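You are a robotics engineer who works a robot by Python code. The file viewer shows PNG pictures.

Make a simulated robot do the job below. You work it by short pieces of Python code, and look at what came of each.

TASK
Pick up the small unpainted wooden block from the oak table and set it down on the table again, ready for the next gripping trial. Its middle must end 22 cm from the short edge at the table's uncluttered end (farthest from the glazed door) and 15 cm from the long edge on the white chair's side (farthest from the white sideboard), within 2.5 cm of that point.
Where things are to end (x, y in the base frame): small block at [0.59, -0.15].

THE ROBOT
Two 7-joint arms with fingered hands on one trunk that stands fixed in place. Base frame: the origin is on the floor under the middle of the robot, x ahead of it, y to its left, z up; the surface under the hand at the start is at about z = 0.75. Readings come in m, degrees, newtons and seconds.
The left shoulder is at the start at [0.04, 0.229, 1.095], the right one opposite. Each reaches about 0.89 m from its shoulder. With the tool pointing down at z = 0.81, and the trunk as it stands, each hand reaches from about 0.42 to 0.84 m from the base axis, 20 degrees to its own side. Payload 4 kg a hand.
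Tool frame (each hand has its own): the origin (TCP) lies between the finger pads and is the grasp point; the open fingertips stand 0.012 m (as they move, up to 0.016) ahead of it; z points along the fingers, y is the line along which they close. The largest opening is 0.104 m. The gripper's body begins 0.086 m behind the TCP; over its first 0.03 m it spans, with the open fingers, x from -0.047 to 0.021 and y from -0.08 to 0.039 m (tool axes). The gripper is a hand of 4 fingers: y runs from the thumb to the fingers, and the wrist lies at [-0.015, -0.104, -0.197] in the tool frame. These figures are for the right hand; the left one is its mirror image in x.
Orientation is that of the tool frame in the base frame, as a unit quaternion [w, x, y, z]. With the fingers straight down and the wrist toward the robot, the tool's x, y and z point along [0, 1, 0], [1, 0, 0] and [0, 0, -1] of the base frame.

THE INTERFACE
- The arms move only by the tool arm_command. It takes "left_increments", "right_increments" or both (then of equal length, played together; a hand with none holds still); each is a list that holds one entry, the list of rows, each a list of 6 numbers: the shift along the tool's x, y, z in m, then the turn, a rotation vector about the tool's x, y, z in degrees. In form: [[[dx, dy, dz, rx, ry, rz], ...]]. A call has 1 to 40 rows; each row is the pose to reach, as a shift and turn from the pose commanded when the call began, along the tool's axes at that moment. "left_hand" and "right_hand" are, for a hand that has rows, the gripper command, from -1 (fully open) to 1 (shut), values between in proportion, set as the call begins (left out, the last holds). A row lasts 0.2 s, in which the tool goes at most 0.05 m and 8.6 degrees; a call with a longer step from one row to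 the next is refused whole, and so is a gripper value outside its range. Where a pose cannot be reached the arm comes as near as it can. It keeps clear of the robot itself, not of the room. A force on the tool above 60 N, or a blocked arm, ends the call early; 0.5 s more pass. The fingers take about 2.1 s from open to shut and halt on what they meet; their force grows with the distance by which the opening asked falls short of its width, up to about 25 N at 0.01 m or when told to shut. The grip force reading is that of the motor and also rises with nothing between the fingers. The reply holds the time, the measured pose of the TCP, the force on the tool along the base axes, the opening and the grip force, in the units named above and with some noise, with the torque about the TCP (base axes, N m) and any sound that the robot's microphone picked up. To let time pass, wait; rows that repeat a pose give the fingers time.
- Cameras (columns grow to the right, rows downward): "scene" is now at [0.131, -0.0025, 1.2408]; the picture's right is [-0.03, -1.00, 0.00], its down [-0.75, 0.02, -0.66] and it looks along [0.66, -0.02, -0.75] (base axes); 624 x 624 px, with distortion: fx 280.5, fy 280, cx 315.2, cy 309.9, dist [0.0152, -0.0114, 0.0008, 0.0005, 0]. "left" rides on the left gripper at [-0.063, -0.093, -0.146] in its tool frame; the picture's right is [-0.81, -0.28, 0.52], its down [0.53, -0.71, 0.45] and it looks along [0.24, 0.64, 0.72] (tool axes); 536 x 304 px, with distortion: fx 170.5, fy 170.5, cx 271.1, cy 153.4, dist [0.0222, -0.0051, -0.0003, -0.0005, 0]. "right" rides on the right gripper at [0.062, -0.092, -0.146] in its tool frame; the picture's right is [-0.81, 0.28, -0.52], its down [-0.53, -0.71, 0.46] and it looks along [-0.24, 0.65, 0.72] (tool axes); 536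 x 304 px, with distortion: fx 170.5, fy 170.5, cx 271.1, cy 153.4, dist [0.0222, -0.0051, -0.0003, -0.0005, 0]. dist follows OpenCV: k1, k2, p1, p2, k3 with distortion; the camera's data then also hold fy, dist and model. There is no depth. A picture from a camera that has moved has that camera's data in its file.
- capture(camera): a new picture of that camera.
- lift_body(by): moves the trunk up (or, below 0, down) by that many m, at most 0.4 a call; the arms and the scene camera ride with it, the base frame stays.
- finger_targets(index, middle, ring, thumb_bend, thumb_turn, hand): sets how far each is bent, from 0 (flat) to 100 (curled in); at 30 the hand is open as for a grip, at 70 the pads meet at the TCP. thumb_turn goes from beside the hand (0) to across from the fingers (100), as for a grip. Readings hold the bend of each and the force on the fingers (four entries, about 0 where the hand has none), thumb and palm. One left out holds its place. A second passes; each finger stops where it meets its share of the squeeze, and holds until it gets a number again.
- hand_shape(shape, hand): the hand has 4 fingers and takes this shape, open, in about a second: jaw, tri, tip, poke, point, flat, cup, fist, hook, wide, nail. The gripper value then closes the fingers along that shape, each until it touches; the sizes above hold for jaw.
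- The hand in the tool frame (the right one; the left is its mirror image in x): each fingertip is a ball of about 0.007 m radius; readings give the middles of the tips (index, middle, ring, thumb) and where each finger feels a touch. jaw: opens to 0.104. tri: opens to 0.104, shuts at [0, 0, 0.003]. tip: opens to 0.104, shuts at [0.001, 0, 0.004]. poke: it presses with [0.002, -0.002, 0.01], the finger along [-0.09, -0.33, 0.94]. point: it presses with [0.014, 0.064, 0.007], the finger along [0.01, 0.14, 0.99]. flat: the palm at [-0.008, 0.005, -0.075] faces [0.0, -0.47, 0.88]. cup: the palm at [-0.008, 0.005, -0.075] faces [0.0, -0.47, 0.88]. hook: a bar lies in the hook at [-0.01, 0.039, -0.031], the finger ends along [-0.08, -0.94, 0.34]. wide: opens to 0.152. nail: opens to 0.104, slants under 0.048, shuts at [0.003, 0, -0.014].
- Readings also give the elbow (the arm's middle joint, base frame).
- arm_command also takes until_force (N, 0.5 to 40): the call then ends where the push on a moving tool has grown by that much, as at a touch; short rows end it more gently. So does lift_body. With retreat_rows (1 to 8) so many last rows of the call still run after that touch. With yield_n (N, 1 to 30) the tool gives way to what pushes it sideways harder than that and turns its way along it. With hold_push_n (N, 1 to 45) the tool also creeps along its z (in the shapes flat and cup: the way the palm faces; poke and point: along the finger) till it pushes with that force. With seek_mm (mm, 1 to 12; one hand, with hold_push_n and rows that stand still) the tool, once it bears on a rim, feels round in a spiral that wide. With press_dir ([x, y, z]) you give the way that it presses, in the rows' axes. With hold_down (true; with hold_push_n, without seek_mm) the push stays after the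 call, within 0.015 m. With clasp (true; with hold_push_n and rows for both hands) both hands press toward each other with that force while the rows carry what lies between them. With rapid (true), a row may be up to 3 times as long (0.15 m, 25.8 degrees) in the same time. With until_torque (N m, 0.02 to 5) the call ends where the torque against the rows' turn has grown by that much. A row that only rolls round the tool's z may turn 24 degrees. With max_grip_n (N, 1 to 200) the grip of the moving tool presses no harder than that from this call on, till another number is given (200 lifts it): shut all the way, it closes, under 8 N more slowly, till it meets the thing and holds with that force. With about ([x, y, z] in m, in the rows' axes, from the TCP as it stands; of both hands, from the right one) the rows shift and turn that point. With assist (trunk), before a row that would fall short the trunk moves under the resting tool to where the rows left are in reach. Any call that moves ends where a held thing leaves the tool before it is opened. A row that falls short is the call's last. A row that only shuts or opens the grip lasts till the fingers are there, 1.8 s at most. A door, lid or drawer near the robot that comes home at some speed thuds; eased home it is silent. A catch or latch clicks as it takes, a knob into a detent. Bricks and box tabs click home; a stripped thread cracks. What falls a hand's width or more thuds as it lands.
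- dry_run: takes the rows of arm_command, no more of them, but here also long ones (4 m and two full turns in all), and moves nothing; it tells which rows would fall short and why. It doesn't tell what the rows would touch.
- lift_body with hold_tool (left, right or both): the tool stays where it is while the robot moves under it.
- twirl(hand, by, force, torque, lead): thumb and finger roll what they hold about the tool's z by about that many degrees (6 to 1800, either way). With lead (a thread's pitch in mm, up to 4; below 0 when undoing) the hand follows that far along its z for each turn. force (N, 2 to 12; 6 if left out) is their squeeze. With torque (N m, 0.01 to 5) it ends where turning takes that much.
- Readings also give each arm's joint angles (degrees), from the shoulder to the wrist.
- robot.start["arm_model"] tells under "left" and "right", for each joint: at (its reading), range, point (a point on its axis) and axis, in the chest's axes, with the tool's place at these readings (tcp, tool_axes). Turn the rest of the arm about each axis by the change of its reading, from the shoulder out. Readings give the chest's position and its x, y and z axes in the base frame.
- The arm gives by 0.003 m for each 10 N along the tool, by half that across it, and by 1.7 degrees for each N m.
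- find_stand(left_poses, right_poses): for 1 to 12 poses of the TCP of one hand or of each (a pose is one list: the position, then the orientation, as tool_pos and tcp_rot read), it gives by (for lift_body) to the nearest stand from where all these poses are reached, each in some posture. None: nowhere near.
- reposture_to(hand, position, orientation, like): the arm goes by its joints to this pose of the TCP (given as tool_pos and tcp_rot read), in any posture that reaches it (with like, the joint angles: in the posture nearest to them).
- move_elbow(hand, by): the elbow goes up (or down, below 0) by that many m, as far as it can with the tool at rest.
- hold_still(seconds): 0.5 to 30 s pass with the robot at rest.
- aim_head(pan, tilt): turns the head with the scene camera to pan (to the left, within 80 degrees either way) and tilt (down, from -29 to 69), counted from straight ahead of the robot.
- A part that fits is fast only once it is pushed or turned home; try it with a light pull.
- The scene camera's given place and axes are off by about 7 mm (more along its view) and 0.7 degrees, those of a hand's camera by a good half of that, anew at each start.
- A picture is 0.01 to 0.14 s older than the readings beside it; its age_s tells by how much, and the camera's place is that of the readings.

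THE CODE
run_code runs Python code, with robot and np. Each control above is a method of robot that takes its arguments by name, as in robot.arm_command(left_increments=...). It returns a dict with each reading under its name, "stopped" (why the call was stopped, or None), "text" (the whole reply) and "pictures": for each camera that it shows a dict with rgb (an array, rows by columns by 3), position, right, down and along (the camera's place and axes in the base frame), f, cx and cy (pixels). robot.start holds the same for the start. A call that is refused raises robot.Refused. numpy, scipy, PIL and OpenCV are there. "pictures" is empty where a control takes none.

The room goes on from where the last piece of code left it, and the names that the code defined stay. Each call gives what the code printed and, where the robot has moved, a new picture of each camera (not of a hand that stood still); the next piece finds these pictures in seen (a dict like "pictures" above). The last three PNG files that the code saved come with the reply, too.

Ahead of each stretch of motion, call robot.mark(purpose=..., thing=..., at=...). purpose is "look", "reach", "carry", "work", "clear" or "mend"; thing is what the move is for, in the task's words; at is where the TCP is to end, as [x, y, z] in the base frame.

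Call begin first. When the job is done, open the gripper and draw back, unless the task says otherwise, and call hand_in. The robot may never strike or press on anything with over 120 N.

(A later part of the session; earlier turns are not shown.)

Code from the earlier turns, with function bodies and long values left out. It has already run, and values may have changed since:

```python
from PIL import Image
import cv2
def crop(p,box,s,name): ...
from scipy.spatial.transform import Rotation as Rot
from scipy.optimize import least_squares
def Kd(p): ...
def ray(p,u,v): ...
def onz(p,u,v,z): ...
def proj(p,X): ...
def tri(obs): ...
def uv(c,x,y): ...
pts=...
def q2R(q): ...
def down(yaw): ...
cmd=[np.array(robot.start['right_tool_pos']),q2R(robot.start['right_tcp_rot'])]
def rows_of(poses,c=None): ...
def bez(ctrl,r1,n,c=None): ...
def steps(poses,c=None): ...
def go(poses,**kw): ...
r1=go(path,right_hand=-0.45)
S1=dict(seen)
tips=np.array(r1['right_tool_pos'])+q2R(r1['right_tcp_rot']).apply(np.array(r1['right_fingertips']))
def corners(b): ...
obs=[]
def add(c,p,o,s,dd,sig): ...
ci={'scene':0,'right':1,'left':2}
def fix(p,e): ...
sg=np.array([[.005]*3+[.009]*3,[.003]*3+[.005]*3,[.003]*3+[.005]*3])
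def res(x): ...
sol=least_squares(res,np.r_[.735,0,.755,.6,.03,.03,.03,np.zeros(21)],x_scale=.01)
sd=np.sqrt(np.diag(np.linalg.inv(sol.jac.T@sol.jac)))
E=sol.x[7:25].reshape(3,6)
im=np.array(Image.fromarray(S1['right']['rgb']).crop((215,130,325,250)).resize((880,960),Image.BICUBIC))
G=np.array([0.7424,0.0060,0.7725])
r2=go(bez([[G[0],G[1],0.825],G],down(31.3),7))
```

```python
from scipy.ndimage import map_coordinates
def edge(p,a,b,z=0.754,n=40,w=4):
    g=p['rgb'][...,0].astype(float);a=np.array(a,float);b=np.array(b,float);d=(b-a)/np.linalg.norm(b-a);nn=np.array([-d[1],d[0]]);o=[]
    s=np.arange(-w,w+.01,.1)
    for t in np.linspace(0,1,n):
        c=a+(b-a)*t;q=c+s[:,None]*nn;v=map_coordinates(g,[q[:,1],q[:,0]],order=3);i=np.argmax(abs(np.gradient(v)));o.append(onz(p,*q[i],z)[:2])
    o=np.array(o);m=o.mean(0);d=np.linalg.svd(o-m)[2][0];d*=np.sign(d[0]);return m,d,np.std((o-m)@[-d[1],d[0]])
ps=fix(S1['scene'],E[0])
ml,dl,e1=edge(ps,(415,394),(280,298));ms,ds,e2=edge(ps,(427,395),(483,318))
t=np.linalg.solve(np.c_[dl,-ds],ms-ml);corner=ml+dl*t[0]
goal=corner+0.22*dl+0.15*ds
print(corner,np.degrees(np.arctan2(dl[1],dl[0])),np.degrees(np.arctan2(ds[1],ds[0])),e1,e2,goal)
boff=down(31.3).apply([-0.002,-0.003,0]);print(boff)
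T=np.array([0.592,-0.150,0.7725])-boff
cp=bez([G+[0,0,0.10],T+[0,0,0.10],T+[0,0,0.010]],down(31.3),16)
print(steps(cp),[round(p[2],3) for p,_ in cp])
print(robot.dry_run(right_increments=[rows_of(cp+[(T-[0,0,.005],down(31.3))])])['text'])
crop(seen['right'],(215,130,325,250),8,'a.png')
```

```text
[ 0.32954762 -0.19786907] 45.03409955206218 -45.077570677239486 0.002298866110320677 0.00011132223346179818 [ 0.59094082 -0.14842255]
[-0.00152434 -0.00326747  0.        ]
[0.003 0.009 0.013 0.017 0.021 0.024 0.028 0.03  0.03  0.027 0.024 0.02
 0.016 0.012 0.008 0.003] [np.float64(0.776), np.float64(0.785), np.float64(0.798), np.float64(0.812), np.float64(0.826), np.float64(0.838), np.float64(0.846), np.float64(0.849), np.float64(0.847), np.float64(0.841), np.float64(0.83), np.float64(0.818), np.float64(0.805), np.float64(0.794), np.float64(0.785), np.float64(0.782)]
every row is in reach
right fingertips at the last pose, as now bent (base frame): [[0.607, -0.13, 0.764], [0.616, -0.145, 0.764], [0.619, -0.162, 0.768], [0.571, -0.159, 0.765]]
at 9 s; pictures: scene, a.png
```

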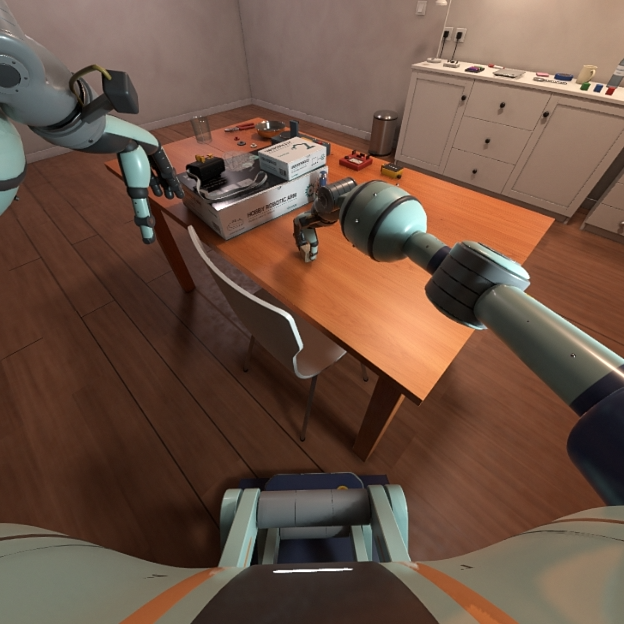

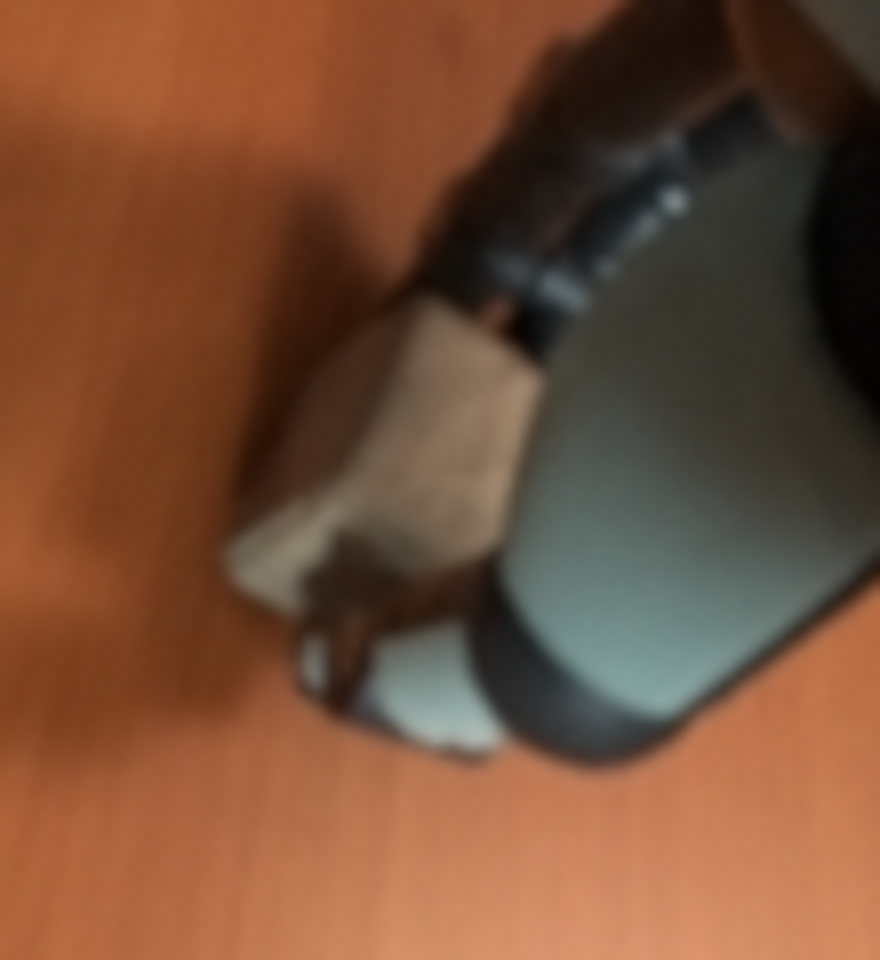

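```python
T=np.array([0.5905,-0.149,0.7725])-boff
robot.mark(purpose='carry',thing='small wooden block',at=list(map(float,T)))
r4=go(bez([G+[0,0,0.10],T+[0,0,0.10],T+[0,0,0.009]],down(31.3),16))
if not r4['stopped'] and r4['right_gripper_width']>0.02:
    r5=go([(T+[0,0,dz],down(31.3)) for dz in (0.006,0.003,0.001,-0.001,-0.003,-0.005)],until_force=2.5)
```

```text
t: 12.4
left_tool_pos: [0.5043, 0.2098, 1.0298]
left_tcp_rot: [-0.001, 0.707, 0.707, 0.002]
left_wrist_force: [0.5, 0.1, -0.2]
left_ft_torque: [-0.03, 0.0, -0.04]
left_gripper_width: 0.1034
left_finger_force: 0.0
left_shape: jaw
left_bend: [30.0, 30.0, 30.0, 30.0, 97.0]
left_finger forces: [0.0, 0.0, 0.0, 0.0, 0.1, 0.0]
left_fingertips: [[-0.006, 0.0579, 0.0025], [0.0105, 0.0593, 0.0042], [0.0273, 0.0601, 0.0006], [-0.0004, -0.0594, 0.002]]
left_joint angles: [74.3, 45.8, -43.2, 122.8, 61.5, -109.8, 56.8]
left_elbow: [0.291, 0.4607, 1.0441]
right_tool_pos: [0.5914, -0.1458, 0.7822]
right_tcp_rot: [0.0, 0.49, 0.872, 0.0]
right_wrist_force: [-1.0, 0.1, 0.2]
right_ft_torque: [0.02, 0.02, 0.02]
right_gripper_width: 0.0278
right_finger_force: 11.8
right_shape: jaw
right_bend: [60.0, 60.0, 66.0, 56.0, 100.0]
right_finger forces: [7.4, 5.0, 0.4, 0.0, 12.6, 0.0]
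right_fingertips: [[0.006, 0.0198, 0.0035], [-0.0107, 0.02, 0.0039], [-0.0266, 0.013, -0.0003], [0.0001, -0.0256, 0.0027]]
right_touch: [[0.0055, 0.0165, 0.0044], [-0.0107, 0.0152, 0.0036], [-0.0208, 0.0117, 0.0001], [-0.0001, -0.0216, 0.003]]
right_joint angles: [59.2, 42.8, -65.8, 100.7, 53.8, -61.0, 23.7]
right_elbow: [0.2784, -0.444, 0.9651]
right joints allow a turn about the tool's z of: [170.0, -120.0]
trunk travel left (down, up): [-0.3, 0.207]
chest position: [0.0142, 0.0003, 1.0915]
chest axes: [[0.9999, 0.0001, -0.0136], [-0.0001, 1.0, 0.0], [0.0136, 0.0, 0.9999]]
head pan, tilt: [-1.7, 48.0]
t: 14.2
left_tool_pos: [0.503, 0.2083, 1.0294]
left_tcp_rot: [-0.001, 0.707, 0.707, 0.002]
left_wrist_force: [0.2, 0.1, -0.7]
left_ft_torque: [0.01, 0.01, -0.02]
left_gripper_width: 0.1034
left_finger_force: 0.1
left_shape: jaw
left_bend: [30.0, 30.0, 30.0, 30.0, 97.0]
left_finger forces: [0.0, 0.0, 0.0, 0.1, 0.1, 0.1]
left_fingertips: [[-0.006, 0.0579, 0.0025], [0.0105, 0.0593, 0.0042], [0.0273, 0.0601, 0.0006], [-0.0004, -0.0594, 0.002]]
left_joint angles: [74.2, 45.9, -43.2, 122.8, 61.4, -109.7, 56.8]
left_elbow: [0.291, 0.4607, 1.0441]
right_tool_pos: [0.591, -0.1443, 0.7724]
right_tcp_rot: [0.0, 0.49, 0.872, 0.0]
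right_wrist_force: [0.7, -0.1, 0.0]
right_ft_torque: [0.03, 0.01, 0.03]
right_gripper_width: 0.0283
right_finger_force: 12.2
right_shape: jaw
right_bend: [60.0, 61.0, 66.0, 56.0, 100.0]
right_finger forces: [7.6, 5.0, 0.4, 0.0, 12.6, 0.0]
right_fingertips: [[0.006, 0.0198, 0.0035], [-0.012, 0.0187, 0.0042], [-0.0272, 0.0116, 0.0], [0.0001, -0.0256, 0.0027]]
right_touch: [[0.006, 0.0148, 0.0036], [-0.0109, 0.0138, 0.0038], [-0.0212, 0.0108, -0.0004], [0.0003, -0.0212, 0.0033]]
right_joint angles: [58.3, 42.5, -66.0, 100.1, 53.1, -60.1, 23.6]
right_elbow: [0.2805, -0.4435, 0.9616]
right joints allow a turn about the tool's z of: [180.0, -120.0]
trunk travel left (down, up): [-0.298, 0.209]
chest position: [0.0141, 0.0003, 1.0915]
chest axes: [[0.9999, 0.0001, -0.0135], [-0.0001, 1.0, 0.0], [0.0135, 0.0, 0.9999]]
head pan, tilt: [-1.7, 48.0]
stopped in row 6 (right hand): the force on the tool changed by as much as was asked; the commanded pose now lies on the row's line, as far along as the tool got
at 14 s; pictures: scene, right
```

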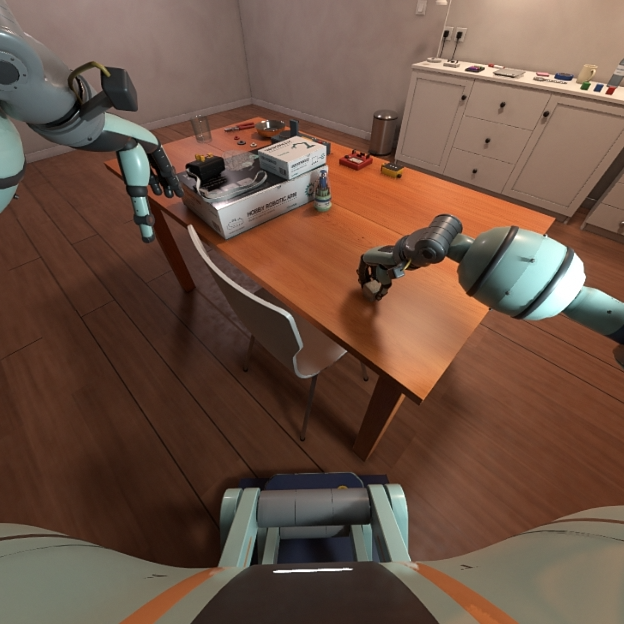

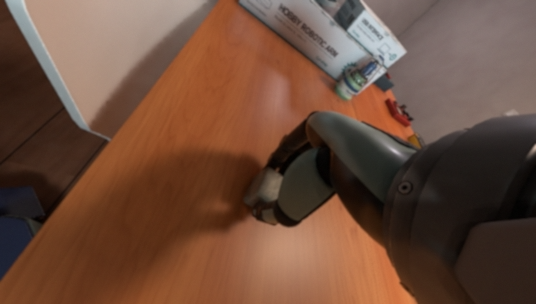

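```python
here=cmd[0].copy(); rr=cmd[1]
W=np.array([0.52,-0.22,0.93])
robot.mark(purpose='clear',thing='small wooden block',at=list(map(float,W)))
pp=[(here,rr)]*4+bez([here+[0,0,0.12],W],down(22),10)
r6=go(pp,right_hand=-1)
```

```text
t: 22.2
left_tool_pos: [0.5032, 0.2084, 1.0294]
left_tcp_rot: [-0.002, 0.707, 0.707, 0.001]
left_wrist_force: [0.5, -0.1, 0.5]
left_ft_torque: [-0.03, 0.01, 0.04]
left_gripper_width: 0.1034
left_finger_force: 0.0
left_shape: jaw
left_bend: [30.0, 30.0, 30.0, 30.0, 97.0]
left_finger forces: [0.0, 0.0, 0.1, 0.0, 0.0, 0.0]
left_fingertips: [[-0.006, 0.0579, 0.0025], [0.0105, 0.0593, 0.0042], [0.0273, 0.0601, 0.0006], [-0.0004, -0.0594, 0.002]]
left_joint angles: [74.4, 45.8, -43.1, 122.7, 61.5, -109.8, 56.8]
left_elbow: [0.2898, 0.4587, 1.045]
right_tool_pos: [0.5192, -0.221, 0.9322]
right_tcp_rot: [-0.001, 0.558, 0.83, -0.001]
right_wrist_force: [0.7, -0.2, -0.9]
right_ft_torque: [0.0, 0.01, -0.02]
right_gripper_width: 0.0979
right_finger_force: 0.2
right_shape: jaw
right_bend: [32.0, 30.0, 30.0, 33.0, 97.0]
right_finger forces: [0.0, 0.0, 0.0, 0.0, 0.1, 0.0]
right_fingertips: [[0.0059, 0.0561, 0.0046], [-0.0124, 0.0588, 0.0039], [-0.0288, 0.0587, 0.0004], [0.0003, -0.0596, 0.002]]
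right_joint angles: [68.3, 59.3, -55.9, 121.0, 66.5, -77.7, 34.8]
right_elbow: [0.2333, -0.5091, 1.0338]
right joints allow a turn about the tool's z of: [140.0, -190.0]
trunk travel left (down, up): [-0.298, 0.209]
chest position: [0.0149, -0.0003, 1.0916]
chest axes: [[0.9999, 0.0, -0.0137], [0.0, 1.0, 0.0], [0.0137, 0.0, 0.9999]]
head pan, tilt: [-1.7, 48.1]
at 22 s; pictures: scene, right
```

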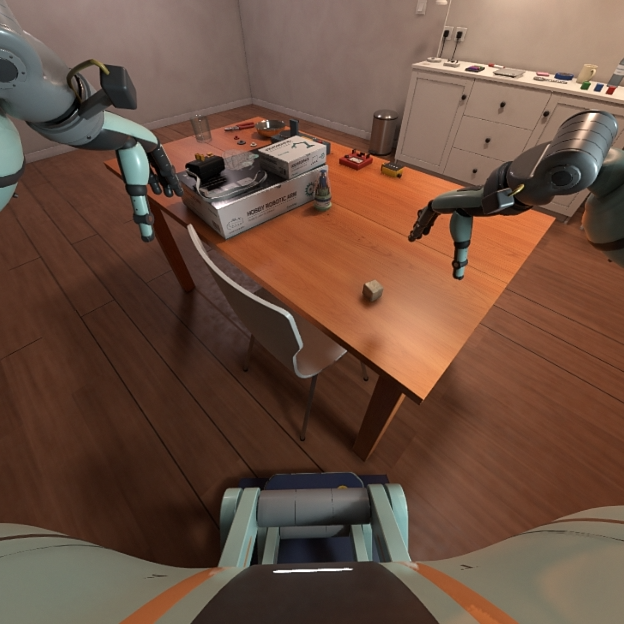

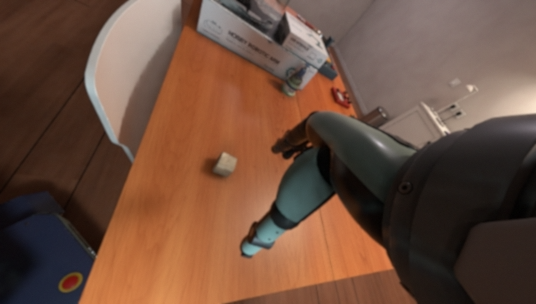

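```python
ps=fix(seen['scene'],E[0]);pr=fix(seen['right'],E[1])
for nm,p,u in (('scene',ps,(372.5,290.5)),('right',pr,(225,164.5))):
    c=onz(p,*u,0.770)[:2];print(nm,c,'from short edge',(c-corner)@dl,'from long edge',(c-corner)@ds)
C=corners([0.590,-0.149,0.754,np.radians(31.3),.032,.032,.031])
for p,o,n in ((ps,(350,268),'a.png'),(pr,(202,142),'b.png')):
    im=np.array(Image.fromarray(p['rgb']).crop((*o,o[0]+46,o[1]+46)).resize((736,736),Image.BICUBIC))
    for u in (proj(p,np.array(list(C.values())))+.5-o)*16: cv2.circle(im,tuple(int(a) for a in u),5,(0,255,0),-1)
    Image.fromarray(im).save(n)
```

```text
scene [ 0.58668695 -0.14646335] from short edge 0.2180876860208732 from long edge 0.14518011358088379
right [ 0.58841119 -0.14780238] from short edge 0.21835877670574022 from long edge 0.14734579831834255
at 22 s; pictures: a.png, b.png
```

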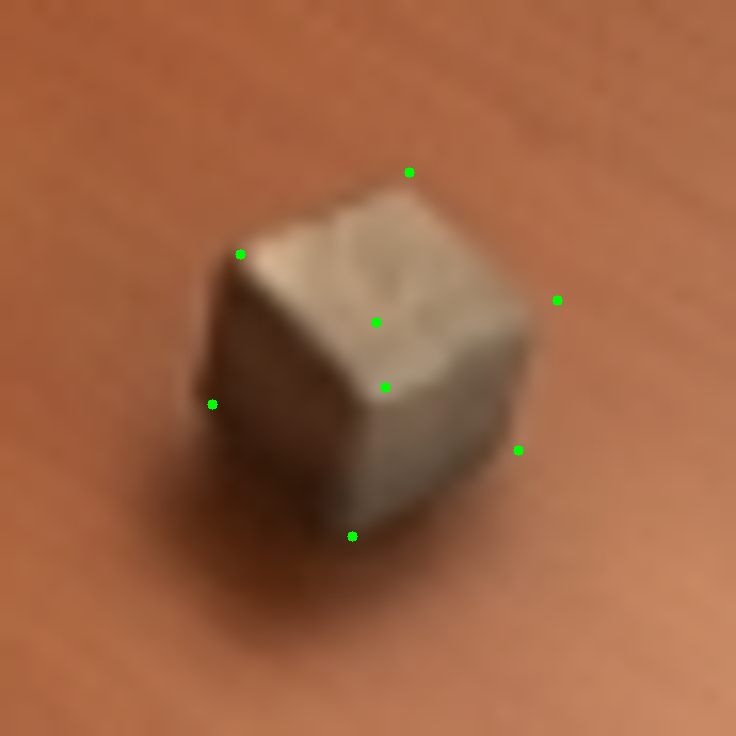

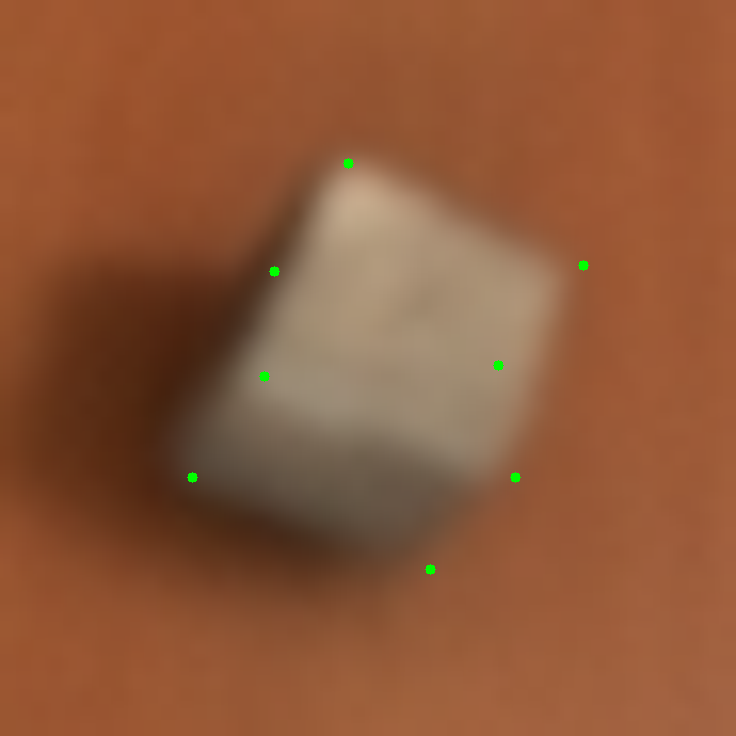

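Request:
hand_in()

```text
Handed in.
```

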